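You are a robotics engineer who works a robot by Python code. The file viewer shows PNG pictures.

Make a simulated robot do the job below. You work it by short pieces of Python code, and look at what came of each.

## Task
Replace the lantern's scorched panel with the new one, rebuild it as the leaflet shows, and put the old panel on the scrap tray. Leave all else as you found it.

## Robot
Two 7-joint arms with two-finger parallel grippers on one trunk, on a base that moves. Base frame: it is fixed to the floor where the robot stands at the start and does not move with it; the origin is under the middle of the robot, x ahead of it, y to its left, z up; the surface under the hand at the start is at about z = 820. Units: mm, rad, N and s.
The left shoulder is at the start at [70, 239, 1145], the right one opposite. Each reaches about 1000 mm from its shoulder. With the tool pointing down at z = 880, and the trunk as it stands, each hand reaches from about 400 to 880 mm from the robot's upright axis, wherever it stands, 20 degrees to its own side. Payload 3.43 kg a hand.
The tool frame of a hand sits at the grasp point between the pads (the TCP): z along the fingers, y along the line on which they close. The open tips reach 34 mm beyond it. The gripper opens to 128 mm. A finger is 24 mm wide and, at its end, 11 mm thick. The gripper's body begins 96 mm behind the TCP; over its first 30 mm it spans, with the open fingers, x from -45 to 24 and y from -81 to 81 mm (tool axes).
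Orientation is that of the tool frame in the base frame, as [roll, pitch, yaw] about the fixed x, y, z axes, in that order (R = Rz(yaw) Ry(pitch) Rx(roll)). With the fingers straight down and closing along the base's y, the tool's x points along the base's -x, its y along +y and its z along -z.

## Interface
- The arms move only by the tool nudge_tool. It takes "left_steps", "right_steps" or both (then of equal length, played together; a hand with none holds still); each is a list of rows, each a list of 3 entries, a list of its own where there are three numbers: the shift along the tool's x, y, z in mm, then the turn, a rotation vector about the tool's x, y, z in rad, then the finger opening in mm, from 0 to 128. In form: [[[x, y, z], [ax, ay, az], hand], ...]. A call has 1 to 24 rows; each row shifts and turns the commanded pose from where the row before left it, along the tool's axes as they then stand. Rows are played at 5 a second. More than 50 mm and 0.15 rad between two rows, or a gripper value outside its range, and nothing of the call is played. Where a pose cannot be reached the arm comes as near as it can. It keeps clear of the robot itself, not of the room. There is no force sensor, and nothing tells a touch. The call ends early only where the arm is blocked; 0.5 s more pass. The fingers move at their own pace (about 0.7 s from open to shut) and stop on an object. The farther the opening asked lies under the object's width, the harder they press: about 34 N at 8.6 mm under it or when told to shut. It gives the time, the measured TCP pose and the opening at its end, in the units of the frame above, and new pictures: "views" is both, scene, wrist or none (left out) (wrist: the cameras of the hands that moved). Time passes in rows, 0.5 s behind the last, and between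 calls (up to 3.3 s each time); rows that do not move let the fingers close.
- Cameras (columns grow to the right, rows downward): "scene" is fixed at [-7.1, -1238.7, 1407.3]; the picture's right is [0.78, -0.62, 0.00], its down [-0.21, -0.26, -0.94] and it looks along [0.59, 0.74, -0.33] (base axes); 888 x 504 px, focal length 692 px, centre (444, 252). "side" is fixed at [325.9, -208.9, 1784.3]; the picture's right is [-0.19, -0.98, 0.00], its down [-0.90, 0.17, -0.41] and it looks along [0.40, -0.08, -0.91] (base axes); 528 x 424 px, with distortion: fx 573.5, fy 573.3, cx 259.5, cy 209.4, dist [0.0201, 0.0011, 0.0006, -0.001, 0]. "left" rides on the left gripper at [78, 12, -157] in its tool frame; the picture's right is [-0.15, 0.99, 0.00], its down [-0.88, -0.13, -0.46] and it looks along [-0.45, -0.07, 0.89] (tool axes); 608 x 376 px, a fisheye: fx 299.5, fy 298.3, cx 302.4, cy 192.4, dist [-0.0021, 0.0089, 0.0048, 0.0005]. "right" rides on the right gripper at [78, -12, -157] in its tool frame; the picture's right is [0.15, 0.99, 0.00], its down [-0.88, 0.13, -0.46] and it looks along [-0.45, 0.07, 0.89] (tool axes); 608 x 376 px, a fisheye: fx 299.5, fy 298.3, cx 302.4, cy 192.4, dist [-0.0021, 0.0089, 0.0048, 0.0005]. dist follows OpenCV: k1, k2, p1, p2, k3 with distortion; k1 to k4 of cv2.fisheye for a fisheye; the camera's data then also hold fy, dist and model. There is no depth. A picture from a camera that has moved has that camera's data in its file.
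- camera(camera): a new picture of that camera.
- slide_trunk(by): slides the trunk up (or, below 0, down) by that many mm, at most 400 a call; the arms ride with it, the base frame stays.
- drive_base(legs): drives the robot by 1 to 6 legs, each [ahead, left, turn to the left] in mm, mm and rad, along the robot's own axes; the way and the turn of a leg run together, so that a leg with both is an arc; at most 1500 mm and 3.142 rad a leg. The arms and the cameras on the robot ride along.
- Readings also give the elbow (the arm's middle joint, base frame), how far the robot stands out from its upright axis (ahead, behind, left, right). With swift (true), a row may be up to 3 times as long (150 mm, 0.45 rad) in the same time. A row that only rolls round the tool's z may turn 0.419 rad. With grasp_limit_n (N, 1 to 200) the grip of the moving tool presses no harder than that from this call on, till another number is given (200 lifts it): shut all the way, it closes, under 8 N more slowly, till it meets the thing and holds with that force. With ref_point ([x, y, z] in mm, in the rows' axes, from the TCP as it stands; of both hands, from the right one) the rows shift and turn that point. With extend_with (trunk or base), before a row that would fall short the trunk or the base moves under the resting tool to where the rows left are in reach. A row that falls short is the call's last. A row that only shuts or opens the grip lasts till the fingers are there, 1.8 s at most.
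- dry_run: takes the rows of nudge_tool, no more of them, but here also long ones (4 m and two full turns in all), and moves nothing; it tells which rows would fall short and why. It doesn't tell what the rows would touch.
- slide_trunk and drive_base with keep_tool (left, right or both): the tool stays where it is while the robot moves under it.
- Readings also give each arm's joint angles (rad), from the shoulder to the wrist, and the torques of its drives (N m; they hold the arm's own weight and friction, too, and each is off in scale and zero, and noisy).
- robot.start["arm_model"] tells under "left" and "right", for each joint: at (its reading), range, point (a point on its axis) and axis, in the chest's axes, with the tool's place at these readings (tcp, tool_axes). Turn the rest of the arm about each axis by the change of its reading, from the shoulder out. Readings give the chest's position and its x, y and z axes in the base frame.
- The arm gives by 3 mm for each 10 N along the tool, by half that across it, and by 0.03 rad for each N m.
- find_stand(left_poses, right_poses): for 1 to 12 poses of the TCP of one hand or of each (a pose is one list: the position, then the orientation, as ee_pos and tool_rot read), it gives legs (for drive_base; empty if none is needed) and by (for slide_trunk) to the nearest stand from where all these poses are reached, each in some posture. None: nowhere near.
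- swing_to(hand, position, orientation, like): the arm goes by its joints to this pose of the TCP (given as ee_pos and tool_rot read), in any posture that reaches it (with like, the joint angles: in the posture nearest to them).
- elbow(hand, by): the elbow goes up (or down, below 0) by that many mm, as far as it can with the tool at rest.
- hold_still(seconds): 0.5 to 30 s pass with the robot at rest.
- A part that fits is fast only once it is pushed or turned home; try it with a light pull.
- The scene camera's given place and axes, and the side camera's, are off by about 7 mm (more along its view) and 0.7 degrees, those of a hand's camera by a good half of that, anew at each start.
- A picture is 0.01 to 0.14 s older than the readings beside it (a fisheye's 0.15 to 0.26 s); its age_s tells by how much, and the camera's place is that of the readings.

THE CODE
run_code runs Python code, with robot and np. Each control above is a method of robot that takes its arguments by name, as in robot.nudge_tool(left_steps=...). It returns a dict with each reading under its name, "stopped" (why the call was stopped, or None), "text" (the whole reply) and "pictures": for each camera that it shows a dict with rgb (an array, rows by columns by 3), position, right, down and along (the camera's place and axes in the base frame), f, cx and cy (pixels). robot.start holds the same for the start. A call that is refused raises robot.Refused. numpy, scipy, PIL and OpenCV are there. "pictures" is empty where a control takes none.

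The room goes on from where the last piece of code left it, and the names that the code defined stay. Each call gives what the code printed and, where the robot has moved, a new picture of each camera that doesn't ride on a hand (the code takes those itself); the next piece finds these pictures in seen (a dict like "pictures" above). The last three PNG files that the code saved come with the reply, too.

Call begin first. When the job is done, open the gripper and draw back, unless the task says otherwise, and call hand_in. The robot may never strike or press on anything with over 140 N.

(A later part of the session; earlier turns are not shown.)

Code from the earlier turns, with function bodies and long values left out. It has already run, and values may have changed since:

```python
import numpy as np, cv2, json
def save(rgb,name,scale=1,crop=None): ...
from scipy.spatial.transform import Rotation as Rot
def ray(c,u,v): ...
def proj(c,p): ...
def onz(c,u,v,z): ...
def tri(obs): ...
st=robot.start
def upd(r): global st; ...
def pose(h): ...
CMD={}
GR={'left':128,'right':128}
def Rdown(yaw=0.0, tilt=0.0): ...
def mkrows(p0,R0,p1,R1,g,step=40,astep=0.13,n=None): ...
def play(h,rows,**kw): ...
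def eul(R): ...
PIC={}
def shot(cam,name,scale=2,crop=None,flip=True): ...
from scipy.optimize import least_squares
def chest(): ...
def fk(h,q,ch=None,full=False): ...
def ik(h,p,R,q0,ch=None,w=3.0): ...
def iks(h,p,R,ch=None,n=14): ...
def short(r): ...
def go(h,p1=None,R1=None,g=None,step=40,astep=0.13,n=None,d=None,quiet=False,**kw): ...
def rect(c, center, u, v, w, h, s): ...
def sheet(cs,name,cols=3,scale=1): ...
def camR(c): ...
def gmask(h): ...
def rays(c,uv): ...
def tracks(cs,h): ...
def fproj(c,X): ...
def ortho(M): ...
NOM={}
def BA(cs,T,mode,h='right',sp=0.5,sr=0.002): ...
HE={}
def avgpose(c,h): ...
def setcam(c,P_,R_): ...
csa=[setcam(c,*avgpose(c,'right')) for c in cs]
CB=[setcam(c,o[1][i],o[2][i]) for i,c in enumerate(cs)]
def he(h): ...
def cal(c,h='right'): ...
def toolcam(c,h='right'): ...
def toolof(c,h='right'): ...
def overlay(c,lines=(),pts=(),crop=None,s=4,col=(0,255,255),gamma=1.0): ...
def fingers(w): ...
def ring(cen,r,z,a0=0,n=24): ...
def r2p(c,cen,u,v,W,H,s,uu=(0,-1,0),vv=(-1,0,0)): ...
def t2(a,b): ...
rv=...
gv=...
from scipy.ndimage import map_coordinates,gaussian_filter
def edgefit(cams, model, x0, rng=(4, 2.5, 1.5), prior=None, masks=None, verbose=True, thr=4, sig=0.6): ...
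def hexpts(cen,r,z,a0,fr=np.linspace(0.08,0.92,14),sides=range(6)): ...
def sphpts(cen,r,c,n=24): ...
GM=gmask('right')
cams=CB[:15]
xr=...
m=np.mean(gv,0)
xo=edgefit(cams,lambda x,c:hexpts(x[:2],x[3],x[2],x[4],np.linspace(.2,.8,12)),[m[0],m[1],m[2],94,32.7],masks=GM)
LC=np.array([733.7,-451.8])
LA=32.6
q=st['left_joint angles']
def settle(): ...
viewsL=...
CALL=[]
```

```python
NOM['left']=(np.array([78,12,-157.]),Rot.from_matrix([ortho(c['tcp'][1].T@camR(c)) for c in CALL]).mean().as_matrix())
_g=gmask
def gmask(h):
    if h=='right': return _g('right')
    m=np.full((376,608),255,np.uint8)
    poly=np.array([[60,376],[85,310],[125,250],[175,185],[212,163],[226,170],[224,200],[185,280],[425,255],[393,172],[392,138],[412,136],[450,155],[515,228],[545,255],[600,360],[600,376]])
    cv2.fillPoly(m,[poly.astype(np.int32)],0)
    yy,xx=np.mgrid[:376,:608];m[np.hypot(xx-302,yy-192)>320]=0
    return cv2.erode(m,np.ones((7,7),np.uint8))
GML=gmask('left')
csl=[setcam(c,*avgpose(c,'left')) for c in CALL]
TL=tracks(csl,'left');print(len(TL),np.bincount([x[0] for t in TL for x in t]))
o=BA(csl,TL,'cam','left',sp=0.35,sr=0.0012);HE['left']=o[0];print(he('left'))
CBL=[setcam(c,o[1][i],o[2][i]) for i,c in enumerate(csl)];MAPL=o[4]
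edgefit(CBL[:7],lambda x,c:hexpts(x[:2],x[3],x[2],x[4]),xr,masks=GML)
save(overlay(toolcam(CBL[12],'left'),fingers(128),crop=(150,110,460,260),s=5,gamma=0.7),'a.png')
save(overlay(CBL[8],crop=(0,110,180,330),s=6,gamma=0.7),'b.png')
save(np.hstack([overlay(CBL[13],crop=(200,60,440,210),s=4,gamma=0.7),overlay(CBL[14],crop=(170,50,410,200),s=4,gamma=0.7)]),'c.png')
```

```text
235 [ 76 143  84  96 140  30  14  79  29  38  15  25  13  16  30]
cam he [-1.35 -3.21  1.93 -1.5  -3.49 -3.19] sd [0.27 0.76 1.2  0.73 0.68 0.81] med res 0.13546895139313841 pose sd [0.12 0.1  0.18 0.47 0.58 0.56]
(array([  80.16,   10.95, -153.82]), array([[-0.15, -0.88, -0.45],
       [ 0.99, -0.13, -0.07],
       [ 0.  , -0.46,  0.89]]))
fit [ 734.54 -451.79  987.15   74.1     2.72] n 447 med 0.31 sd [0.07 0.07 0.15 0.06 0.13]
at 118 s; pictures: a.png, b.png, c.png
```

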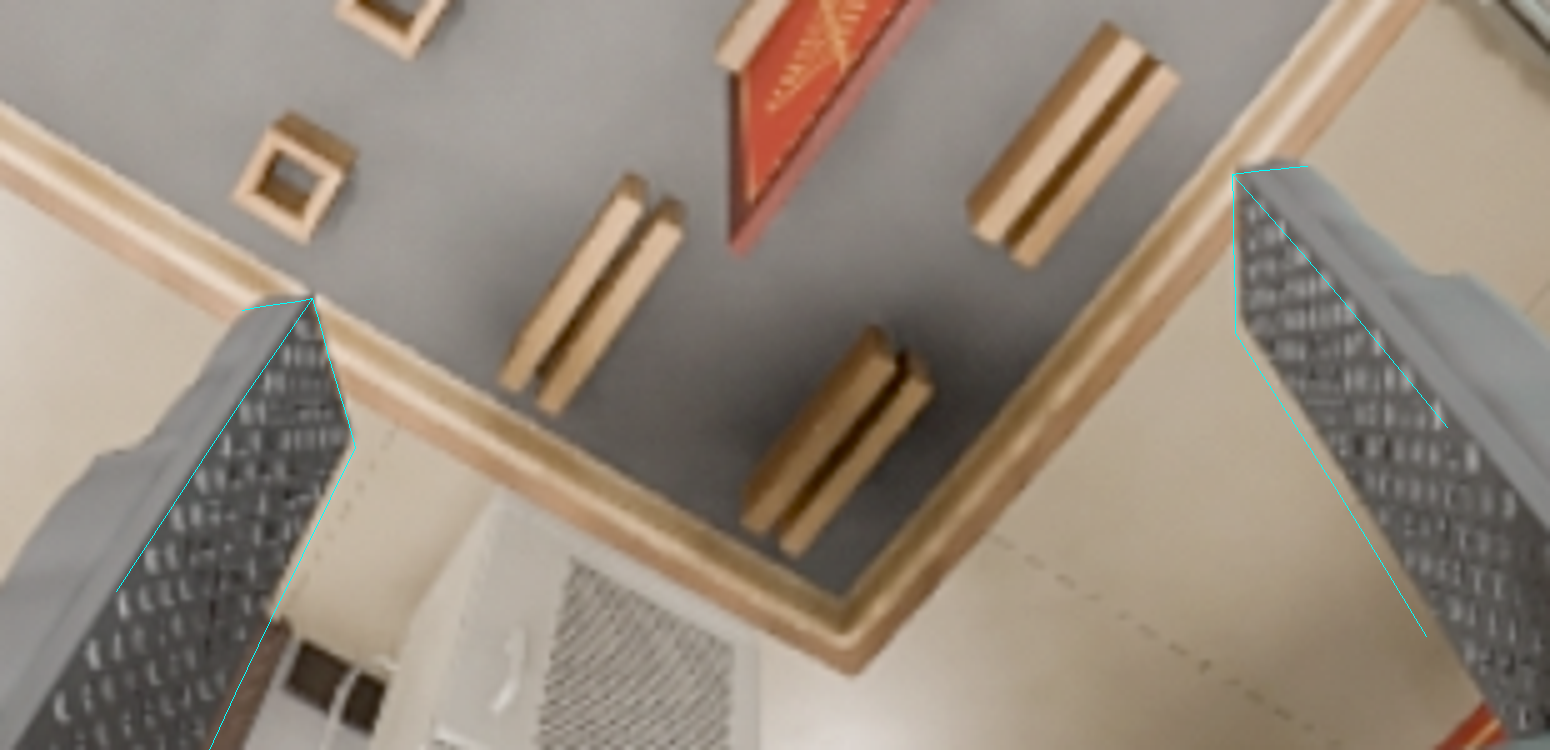

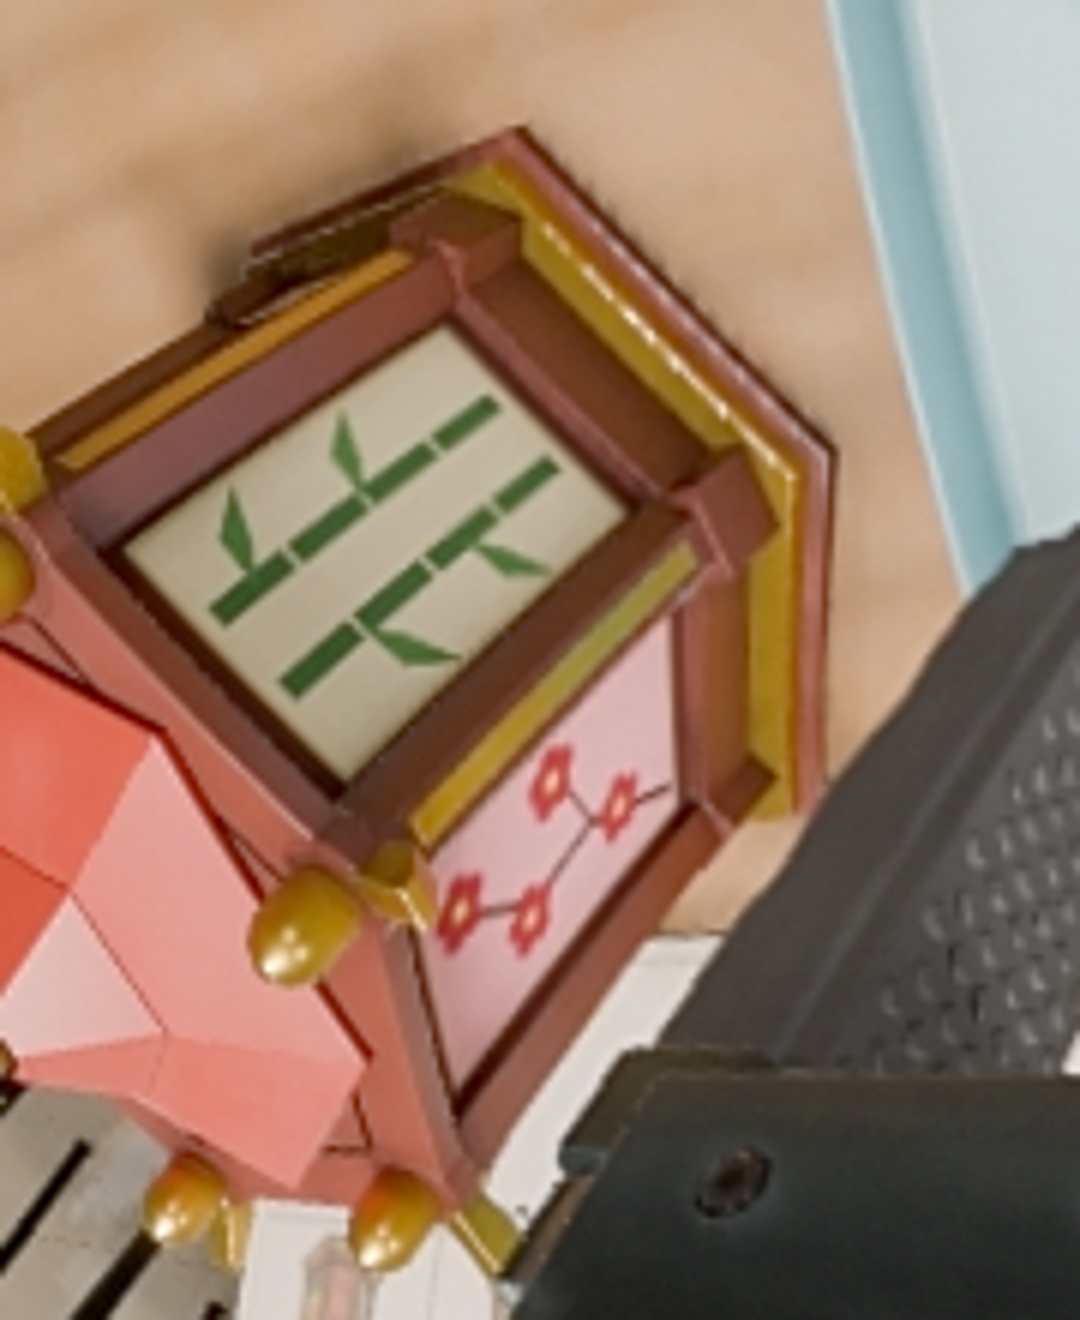

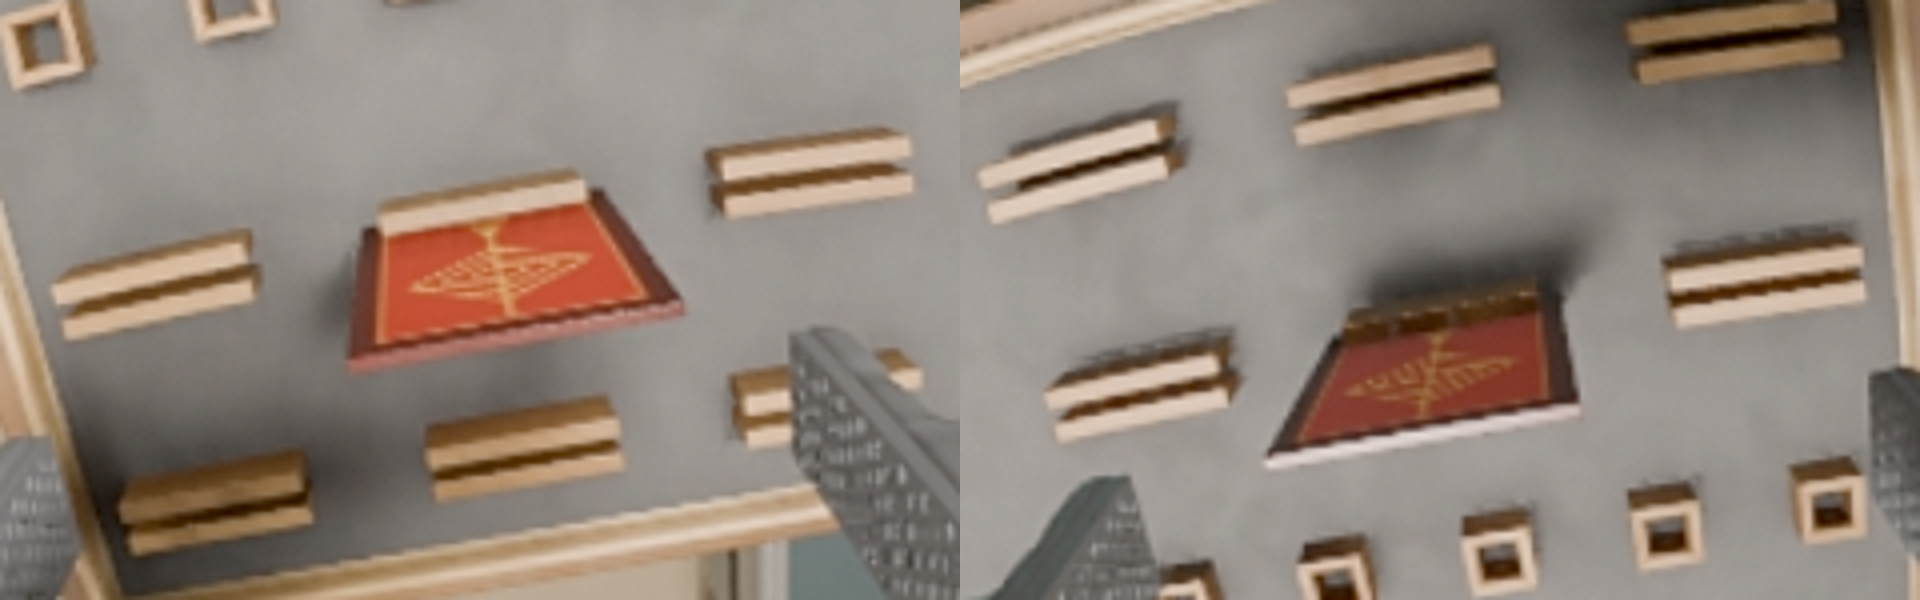

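```python
import scipy.sparse as sps, scipy.sparse.linalg as spl
def feats(c,h):
    sift=cv2.SIFT_create(contrastThreshold=0.02,enable_precise_upscale=True)
    k,d=sift.detectAndCompute(cv2.cvtColor(c['rgb'],cv2.COLOR_RGB2GRAY),GM if h=='right' else GML)
    d=np.sqrt(d/(d.sum(1,keepdims=True)+1e-9));uv=np.array([x.pt for x in k]);return uv,d,rays(c,uv)@camR(c).T
def tracks2(cs,hs,tol=2.0):
    F=[feats(c,h) for c,h in zip(cs,hs)];par={}
    def find(a):
        while par.setdefault(a,a)!=a: a=par[a]
        return a
    for i in range(len(cs)):
        for j in range(i):
            b=cs[i]['position']-cs[j]['position']
            D=np.sqrt(np.maximum(0,2-2*F[i][1]@F[j][1].T));a=D.argmin(1);s=np.sort(D,1);back=D.argmin(0)
            for u in np.where((s[:,0]<0.78*s[:,1])&(back[a]==np.arange(len(a))))[0]:
                v=a[u];A=np.stack([F[i][2][u],-F[j][2][v]],1);t=np.linalg.lstsq(A,-b,rcond=None)[0]
                if t.min()<120 or np.linalg.norm(A@t+b)>tol+0.004*t.mean(): continue
                par[find((i,)+tuple(F[i][0][u].round(2)))]=find((j,)+tuple(F[j][0][v].round(2)))
    T={}
    for a in list(par): T.setdefault(find(a),[]).append(a)
    return [t for t in T.values() if len(t)>=3 and len({x[0] for x in t})==len(t)]
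def BA2(cs,hs,T,sp=0.35,sr=0.0012):
    n=len(cs);hi=np.array([h=='left' for h in hs]).astype(int)
    P0=np.array([c['position'] for c in cs]);R0=np.array([ortho(camR(c)) for c in cs])
    X0=np.array([tri([(cs[i],u,v) for i,u,v in t])[0] for t in T])
    ci=np.array([x[0] for t in T for x in t]);pi=np.array([k for k,t in enumerate(T) for x in t]);uv=np.array([x[1:] for t in T for x in t])
    N=12+6*n
    def cams(x):
        dv=x[12:N].reshape(n,6);H=x[:12].reshape(2,6)[hi]
        return P0+np.einsum('nij,nj->ni',R0,H[:,:3])+dv[:,:3],Rot.from_rotvec(dv[:,3:]/1000).as_matrix()@R0@Rot.from_rotvec(H[:,3:]/1000).as_matrix(),dv
    def res(x):
        Pc,Rc,dv=cams(x);X=x[N:].reshape(-1,3)
        return fproj(cs[0],np.einsum('nij,ni->nj',Rc[ci],X[pi]-Pc[ci]))-uv
    x=np.r_[np.zeros(N),X0.ravel()]
    pri=np.r_[np.tile([1/5]*3+[1/10]*3,2),np.tile([1/sp]*3+[1/(sr*1000)]*3,n),np.zeros(X0.size)]
    for it in range(16):
        e=res(x);en=np.linalg.norm(e,axis=1);sc=max(0.5,4/(it+1))
        w=np.sqrt(1/(1+(en/sc)**2)**(2 if it>8 else 1))/0.35
        rows=[];cols=[];vals=[];idx=np.arange(2*len(ci))
        def add(dx,col):
            rows.append(idx);cols.append(np.repeat(col,2));vals.append(((res(x+dx)-e)/1e-3*w[:,None]).ravel())
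        for k in range(6):
            dx=np.zeros_like(x);dx[k:12:6]=1e-3;add(dx,6*hi[ci]+k)
            dx=np.zeros_like(x);dx[12+k:N:6]=1e-3;add(dx,12+6*ci+k)
        for k in range(3):
            dx=np.zeros_like(x);dx[N+k::3]=1e-3;add(dx,N+3*pi+k)
        J=sps.csr_matrix((np.concatenate(vals),(np.concatenate(rows),np.concatenate(cols))),shape=(2*len(ci),len(x)))
        H=(J.T@J+sps.diags(pri**2+1e-6)).tocsc()
        x=x-spl.spsolve(H,J.T@(e*w[:,None]).ravel()+pri**2*x)
    en=np.linalg.norm(res(x),axis=1);Pc,Rc,dv=cams(x)
    print('he',x[:12],'med',np.median(en),'pose sd',dv.std(0),'mean R',dv[hi==0].mean(0),'L',dv[hi==1].mean(0))
    return x[:12].reshape(2,6),Pc,Rc,dv,x[N:].reshape(-1,3)
allc=csa+csl;hs=['right']*len(csa)+['left']*len(csl)
TT=tracks2(CB+CBL,hs,3.0);print(len(TT))
o=BA2(allc,hs,TT);HE['right'],HE['left']=o[0];print(he('right')[0],he('left')[0])
CA=[setcam(c,o[1][i],o[2][i]) for i,c in enumerate(allc)];CB=CA[:18];CBL=CA[18:];MAPA=o[4]
xr=edgefit(CB[:15],lambda x,c:hexpts(x[:2],x[3],x[2],x[4]),xr,masks=GM)
edgefit(CBL[:7],lambda x,c:hexpts(x[:2],x[3],x[2],x[4]),xr,masks=GML)
xo=edgefit(CB[:15],lambda x,c:hexpts(x[:2],x[3],x[2],x[4],np.linspace(.2,.8,12)),xo,masks=GM)
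def domepts(cen,r,c,n=32):
    Pt,Tn=sphpts(np.array(cen),r,c,n);k=np.argsort(-(Pt-cen)[:,2].round(3),kind='stable')[:n//2];return Pt[np.sort(k)],Tn[np.sort(k)]
def domepts(cen,r,c,n=14):
    cen=np.array(cen);d=cen-c['position'];D=np.linalg.norm(d);d/=D;a=np.cross(d,[0,0,1.]);a/=np.linalg.norm(a);b=np.cross(a,d)
    t=np.linspace(0,np.pi,n);rr=r*D/np.sqrt(D*D-r*r)
    return cen+rr*(np.outer(np.cos(t),a)+np.outer(np.sin(t),b)),-np.outer(np.sin(t),a)+np.outer(np.cos(t),b)
MK=[GM]*15+[GML]*9;CC=CB[:15]+CBL[:9]
xk=edgefit(CC,lambda x,c:domepts(x[:3],x[3],c),[733.7,-452,1046,11],rng=(2.5,1.5,1.5),masks=MK)
CAPS=[]
for k in range(6):
    a=np.radians(LA+60*k)
    CAPS.append(edgefit(CC,lambda x,c:domepts(x[:3],x[3],c),[LC[0]+84*np.cos(a),LC[1]+84*np.sin(a),1001,8],rng=(2.5,1.5,1.5),masks=MK))
CAPS=np.array(CAPS);print(CAPS.mean(0),np.linalg.norm(CAPS[:,:2]-CAPS.mean(0)[:2],axis=1))
```

```text
952
he [-4.92  3.02 -6.11 -4.57  4.47 -0.37 -1.21 -2.46  0.57 -1.62 -4.   -1.79] med 0.18195067768001166 pose sd [0.27 0.25 0.25 0.62 0.56 0.72] mean R [ 0.05  0.04 -0.01  0.09 -0.22  0.02] L [-0.05 -0.05  0.01 -0.08  0.24 -0.03]
[  77.38  -16.88 -163.82] [  80.09   11.08 -155.37]
fit [ 733.97 -451.79  988.55   74.24    2.71] n 986 med 0.25 sd [0.04 0.04 0.14 0.05 0.08]
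fit [ 733.96 -451.81  988.91   74.06    2.67] n 446 med 0.27 sd [0.06 0.07 0.14 0.06 0.12]
fit [ 733.96 -451.59  985.12   95.21   32.57] n 876 med 0.25 sd [0.05 0.05 0.13 0.05 0.1 ]
fit [ 733.62 -451.77 1042.2    11.01] n 266 med 0.47 sd [0.1  0.09 0.41 0.12]
fit [ 805.64 -405.68  999.28    7.46] n 256 med 0.19 sd [0.11 0.06 0.27 0.08]
fit [ 729.95 -366.53  998.79    7.54] n 237 med 0.29 sd [0.08 0.08 0.35 0.09]
fit [ 658.27 -412.52  998.57    7.68] n 228 med 0.25 sd [0.08 0.07 0.43 0.1 ]
fit [ 662.34 -498.    997.64    7.9 ] n 196 med 0.33 sd [0.11 0.13 0.41 0.12]
fit [ 737.85 -536.86  998.86    7.29] n 232 med 0.25 sd [0.1  0.15 0.37 0.13]
fit [ 809.57 -490.71  998.86    7.5 ] n 232 med 0.2 sd [0.11 0.09 0.31 0.11]
[ 733.94 -451.72  998.67    7.56] [85.21 85.28 85.22 85.25 85.23 85.09]
at 118 s; pictures: none, as the robot has not moved
```

```python
LC=np.array([733.95,-451.7]);LA=32.6
def look(h,name=None,wait=True):
    if wait: settle()
    c=robot.camera(camera=h)['pictures'][h];c['tcp']=pose(h);c=cal(c,h);c['w']=st[h+'_gripper_width']
    if name: PIC[name]=c
    return c
def fine(h,p,R,it=2,tol=0.5,atol=0.2):
    # make the measured pose agree with (p,R); afterwards CMD holds the true pose
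    for i in range(it+1):
        c=look(h);pm,Rm=toolof(c,h)
        e=np.array(p)-pm;er=np.degrees(Rot.from_matrix(R@Rm.T).as_rotvec())
        print('  fine',h,'err',-e,-er)
        if (np.abs(e).max()<tol and np.abs(er).max()<atol) or i==it: CMD[h]=(np.array(p,float),R);return c
        CMD[h]=(pm,Rm);go(h,p,R,quiet=True)
go('left',[520,120,1150],Rdown(60,0),quiet=True)
go('right',[700,-560,1180],Rdown(0,0),quiet=True)
go('right',[LC[0],LC[1],1105],Rdown(2.6,0),g=50)
c=fine('right',[LC[0],LC[1],1105],Rdown(2.6,0))
def fitroof(c,x0=None):
    x0=xr if x0 is None else x0
    return edgefit([c],lambda x,c:hexpts(x[:2],xr[3],x0[2],x[2]),[x0[0],x0[1],x0[4]])
fitroof(c)
p,R=toolof(c)
save(overlay(c,[ring(xr[:2],xr[3],xr[2],xr[4],6)]+[np.array(f)@R.T+p for f in fingers(50)],pts=[xk[:3]],crop=(170,40,430,260),s=5),'a.png')
REF0={k:seen[k] for k in seen}
```

```text
right at [ 735.4 -449.8 1103.8] err [ 1.45  1.9  -1.2 ] rot err(deg) [-0.09  0.05  0.01] w 49.7
  fine right err [ 1.88  1.95 -1.14] [ 0.08 -0.06  0.02]
  fine right err [-0.69 -1.03  0.13] [ 0.08 -0.08  0.04]
  fine right err [-0.89 -0.51  0.19] [ 0.07 -0.08  0.07]
fit [ 733.85 -452.24    2.68] n 60 med 0.27 sd [0.16 0.14 0.31]
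at 128 s; pictures: scene, side, a.png
```

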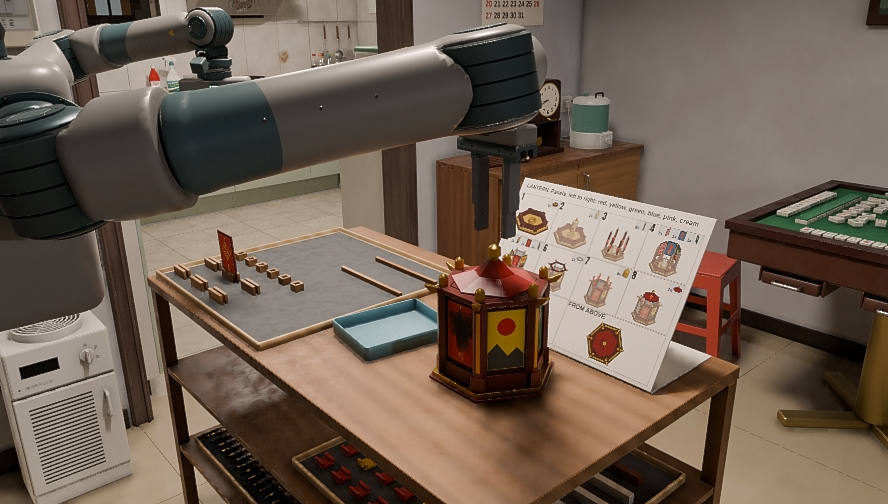

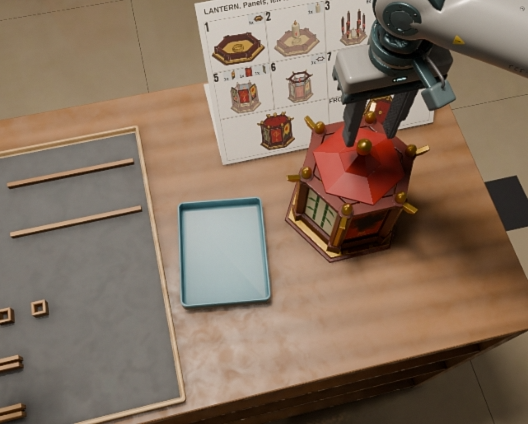

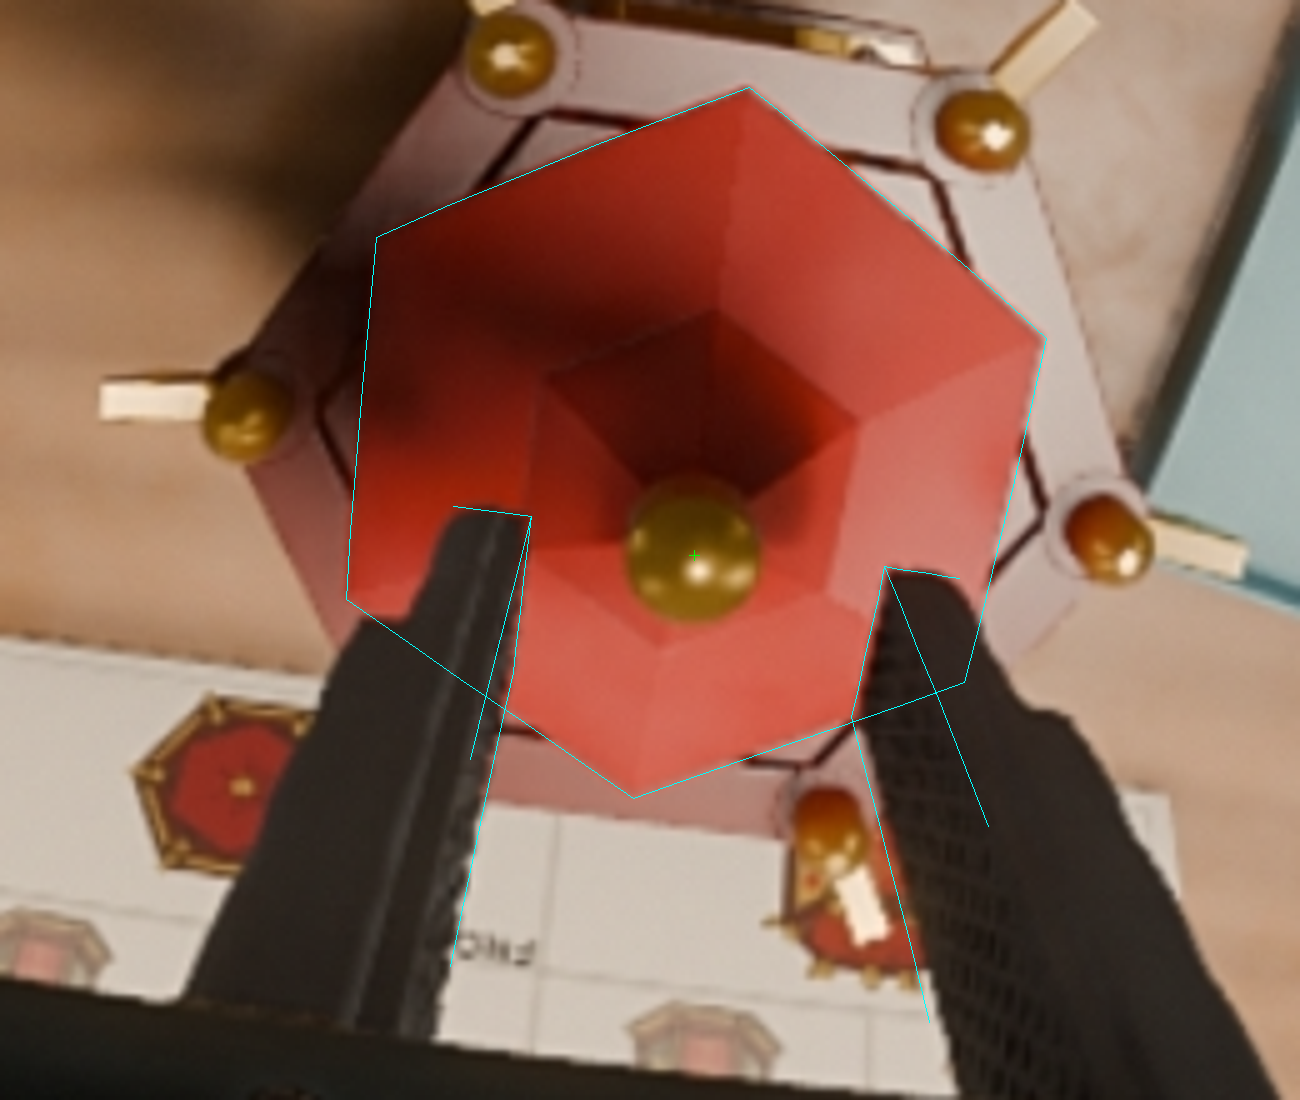

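```python
def grip(h,g,lim=None):
    GR[h]=g
    kw={} if lim is None else {'grasp_limit_n':lim}
    upd(robot.nudge_tool(**{h+'_steps':[[[0,0,0],[0,0,0],g]]},**kw));settle()
    print('grip',h,st[h+'_gripper_width'],pose(h)[0])
go('right',[LC[0],LC[1],1061],step=12)
c=look('right');print(toolof(c)[0]);fitroof(c)
grip('right',0,20)
c1=look('right','roof_grip');print(toolof(c1)[0]);fitroof(c1)
go('right',d=[0,0,6],step=2)
c2=look('right');print(toolof(c2)[0])
save(np.hstack([overlay(x,crop=(130,20,480,270),s=2.6) for x in(c1,c2)]),'a.png')
s=robot.camera(camera='scene')['pictures']['scene']
save(np.hstack([overlay(x,crop=(415,225,575,410),s=5) for x in(REF0['scene'],s)]),'b.png')
```

```text
right at [ 731.9 -451.5 1061. ] err [-2.05  0.2   0.  ] rot err(deg) [ 0.04 -0.06  0.01] w 49.7
[ 732.32 -451.81 1061.83]
fit [ 733.76 -451.68    2.59] n 56 med 0.13 sd [0.11 0.1  0.2 ]
grip right 21.0 [ 732.5 -451.7 1061.2]
[ 733.15 -451.59 1061.05]
fit [ 734.01 -451.71    2.58] n 59 med 0.3 sd [0.13 0.14 0.28]
right at [ 733.  -451.7 1068.1] err [-0.95  0.    1.1 ] rot err(deg) [-0.22  0.33  0.07] w 21.0
[ 733.27 -451.02 1067.81]
at 134 s; pictures: scene, side, a.png, b.png
```

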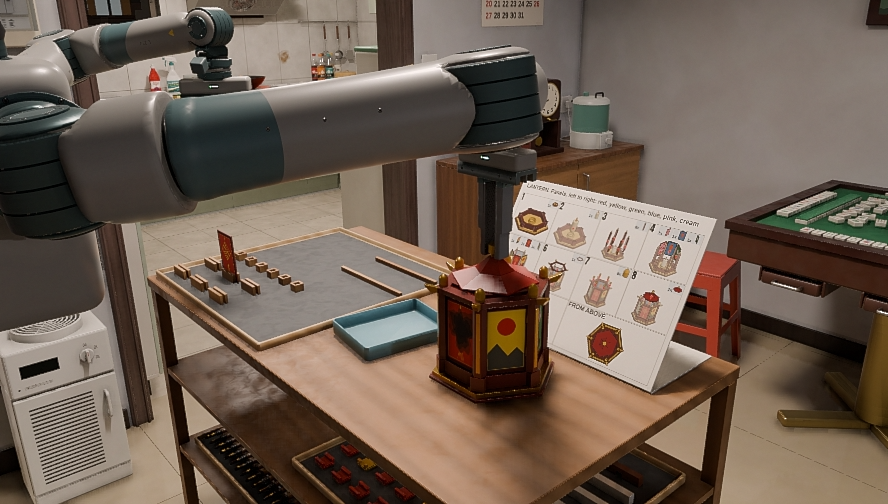

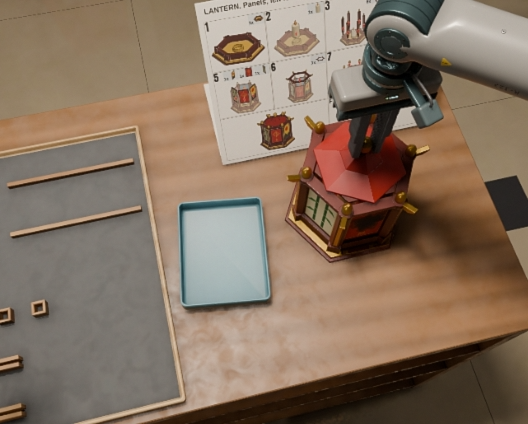

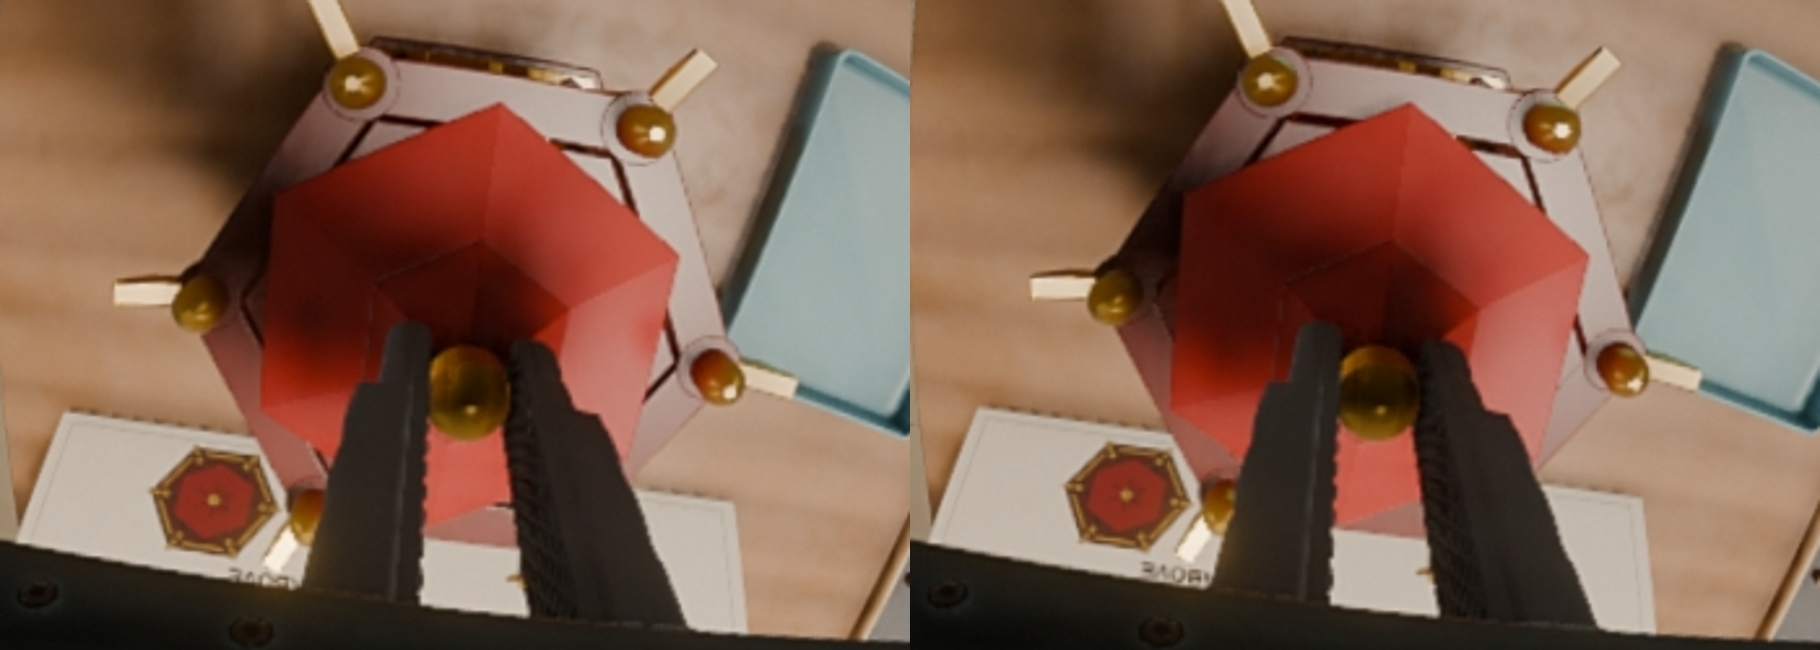

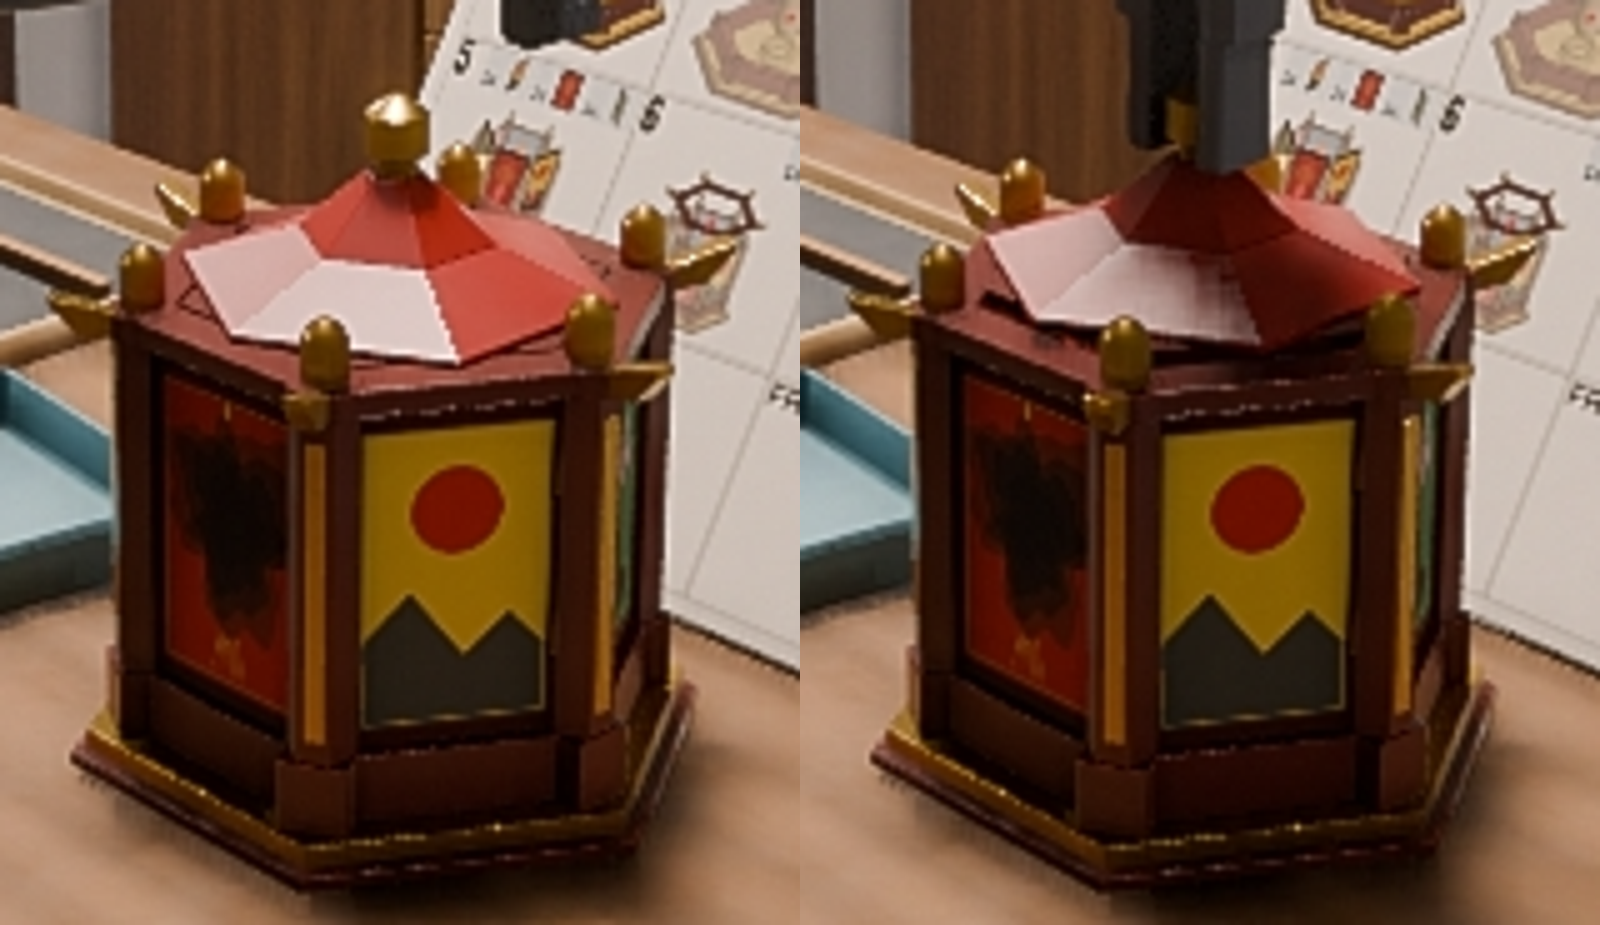

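```python
go('right',d=[0,0,14],step=4)
go('right',d=[0,0,50],step=15)
c=look('right');print(toolof(c)[0])
def fx(name): return robot.camera(camera=name)['pictures'][name]
s=fx('scene')
save(overlay(s,crop=(415,170,575,330),s=7,gamma=0.7),'b.png')
go('right',[545,-620,1131],step=30)
go('right',[545,-620,950],step=30)
c=look('right');print(toolof(c)[0])
s=fx('scene');q=proj(s,[545,-620,870])
save(overlay(s,crop=(q[0]-90,q[1]-70,q[0]+90,q[1]+70),s=6,gamma=0.7),'c.png')
save(c['rgb'],'a.png',2)
```

```text
right at [ 733.4 -451.5 1082.4] err [-0.55  0.2   1.4 ] rot err(deg) [-0.16  0.22  0.07] w 21.0
right at [ 733.2 -452.  1131.4] err [-0.75 -0.3   0.4 ] rot err(deg) [-0.28  0.39 -0.04] w 21.0
[ 733.2  -451.4  1131.67]
right at [ 544.7 -620.2 1133.1] err [-0.3 -0.2  2.1] rot err(deg) [-0.16  0.34  0.01] w 21.0
right at [ 545.9 -622.8  950.7] err [ 0.9 -2.8  0.7] rot err(deg) [-0.16  0.34  0.01] w 21.0
[ 545.9  -621.76  950.84]
at 143 s; pictures: scene, side, b.png, c.png, a.png
```

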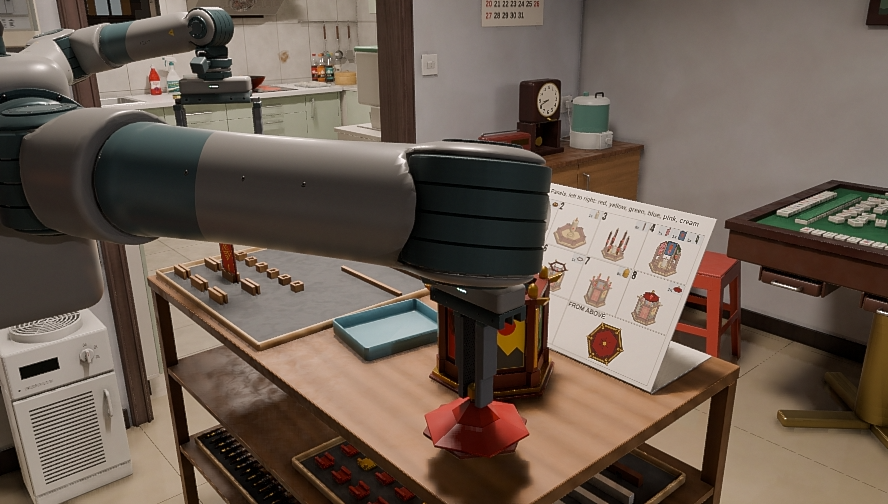

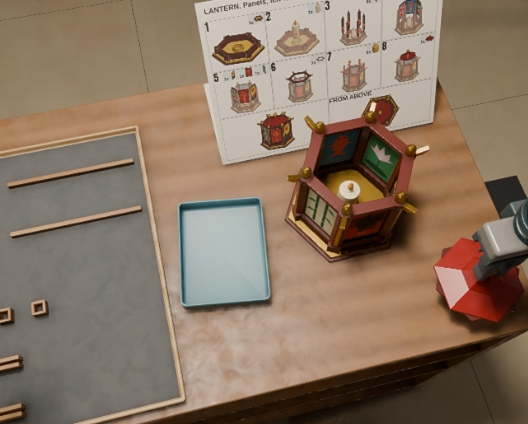

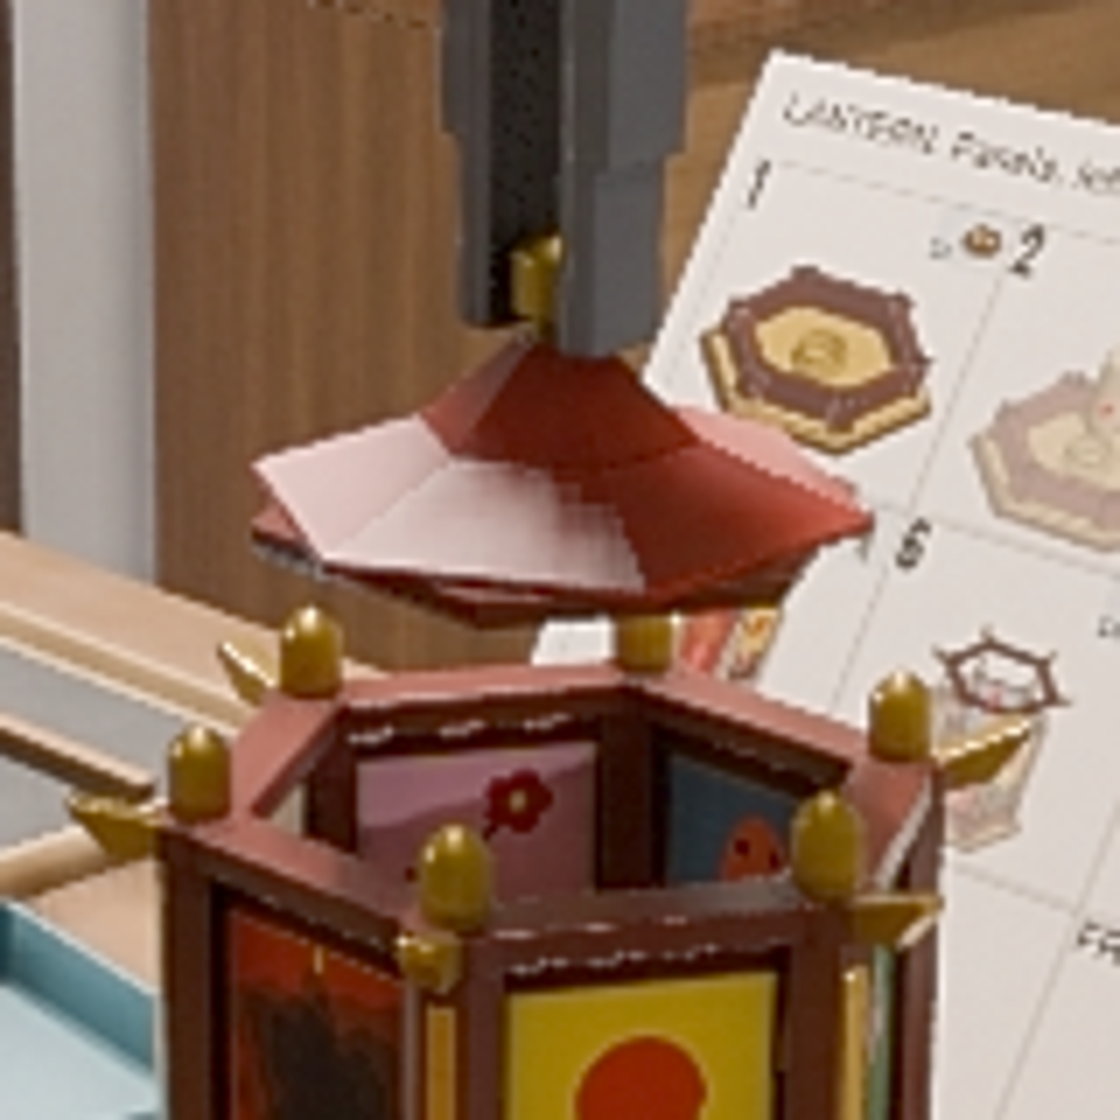

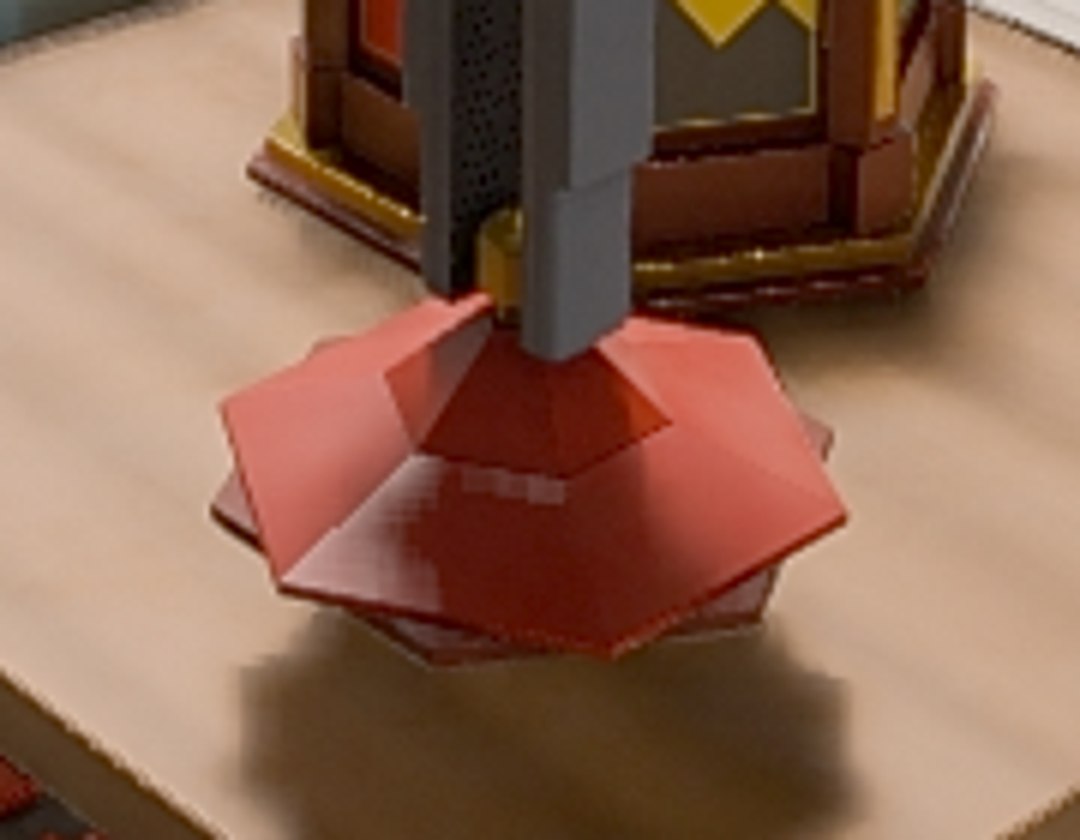

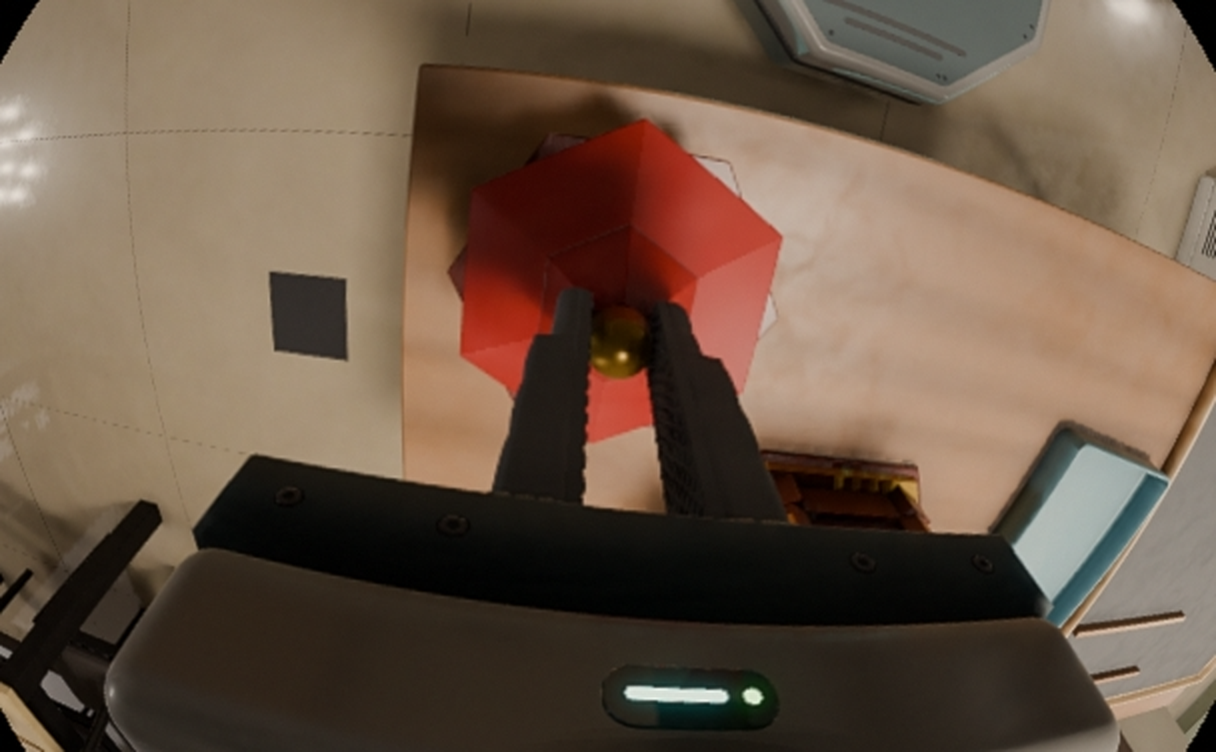

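```python
def jac(h):
    q=np.array(st[h+'_joint angles']);p0,R0=fk(h,q);J=[]
    for i in range(7):
        d=q.copy();d[i]+=1e-4;p,R=fk(h,d);J.append(np.r_[(p-p0)/1e-4/1000,Rot.from_matrix(R@R0.T).as_rotvec()/1e-4])
    return np.array(J)
def tq(h): return np.array(st[h+'_joint torques'])
def force(h,t0):
    # rough force that the hand exerts, from the change of the drive torques
    return np.linalg.lstsq(jac(h)[:,:3],tq(h)-t0,rcond=None)[0]
def down(h,zs,fstop=6,t0=None):
    t0=tq(h) if t0 is None else t0
    for z in zs:
        p=CMD[h][0].copy();p[2]=z;go(h,p,quiet=True,step=3)
        F=force(h,t0);print('cmd',z,'meas',pose(h)[0],'F',F.round(1))
        if -F[2]>fstop: break
    return F
go('right',[545,-620,912],step=10)
down('right',np.arange(910,896,-1.5))
```

```text
right at [ 544.2 -622.2  912.6] err [-0.8 -2.2  0.6] rot err(deg) [-0.05  0.34  0.01] w 21.0
cmd 910.0 meas [ 544.3 -620.4  912. ] F [-0.  -0.5 -0.2]
cmd 908.5 meas [ 544.3 -620.5  909.5] F [-0.4 -0.7 -0.1]
cmd 907.0 meas [ 545.2 -622.1  908. ] F [-2.6 -0.4  1.7]
cmd 905.5 meas [ 545.2 -620.5  908.1] F [ 0.3 -0.5 -1.4]
cmd 904.0 meas [ 545.2 -621.   906.6] F [-1.4 -1.5  0.8]
cmd 902.5 meas [ 544.9 -621.   902.6] F [ 0.2 -0.4 -1.3]
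cmd 901.0 meas [ 543.9 -620.6  902.7] F [-1.1 -1.6 -0.9]
cmd 899.5 meas [ 543.9 -620.6  902.7] F [ 1.1 -1.1 -5.5]
cmd 898.0 meas [ 543.9 -620.6  902.7] F [-1.6  0.  -4.6]
cmd 896.5 meas [ 543.9 -620.6  902.6] F [  1.3   0.6 -11.2]
at 149 s; pictures: scene, side
```

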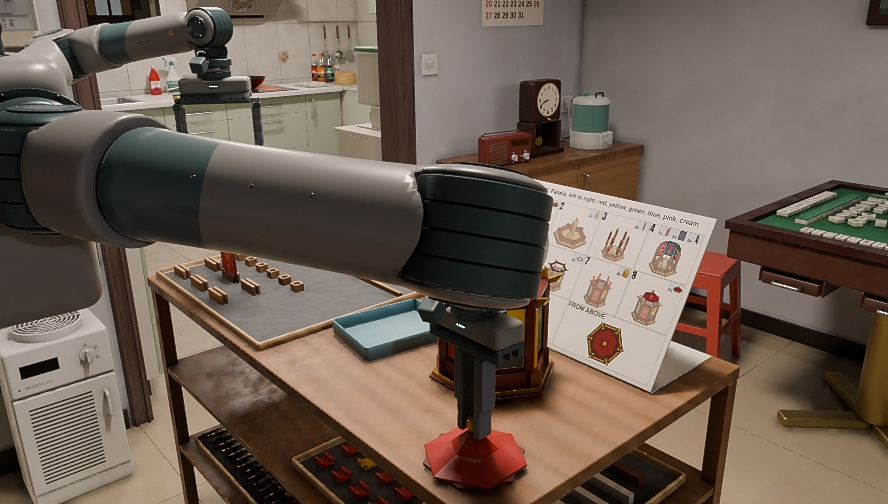

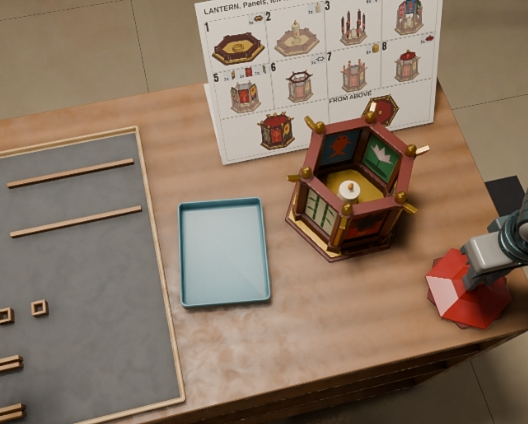

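```python
go('right',[545,-620,902],quiet=True)
grip('right',50)
c=look('right','roof_down');print(toolof(c)[0])
ROOFT=edgefit([c],lambda x,c:hexpts(x[:2],xr[3],830.2,x[2]),[545,-621,2.7])
go('right',[545,-620,1080],step=30,quiet=True)
go('right',[LC[0]+15,LC[1],1080],Rdown(0),g=128,quiet=True)
V1=[look('right')]
for y in(-60,-120,-180):
    a=np.radians(y);go('right',[LC[0]+15*np.cos(a),LC[1]+15*np.sin(a),1080],Rdown(y),quiet=True);V1.append(look('right'))
sheet(V1,'a.png',2,1.5)
save(rect(V1[0],[LC[0],LC[1],986],[0,-1,0],[-1,0,0],250,240,5),'b.png')
```

```text
grip right 50.0 [ 544.4 -622.3  903.5]
[ 544.58 -621.63  903.59]
fit [ 545.06 -621.55    2.7 ] n 73 med 0.23 sd [0.12 0.11 0.24]
at 165 s; pictures: scene, side, a.png, b.png
```

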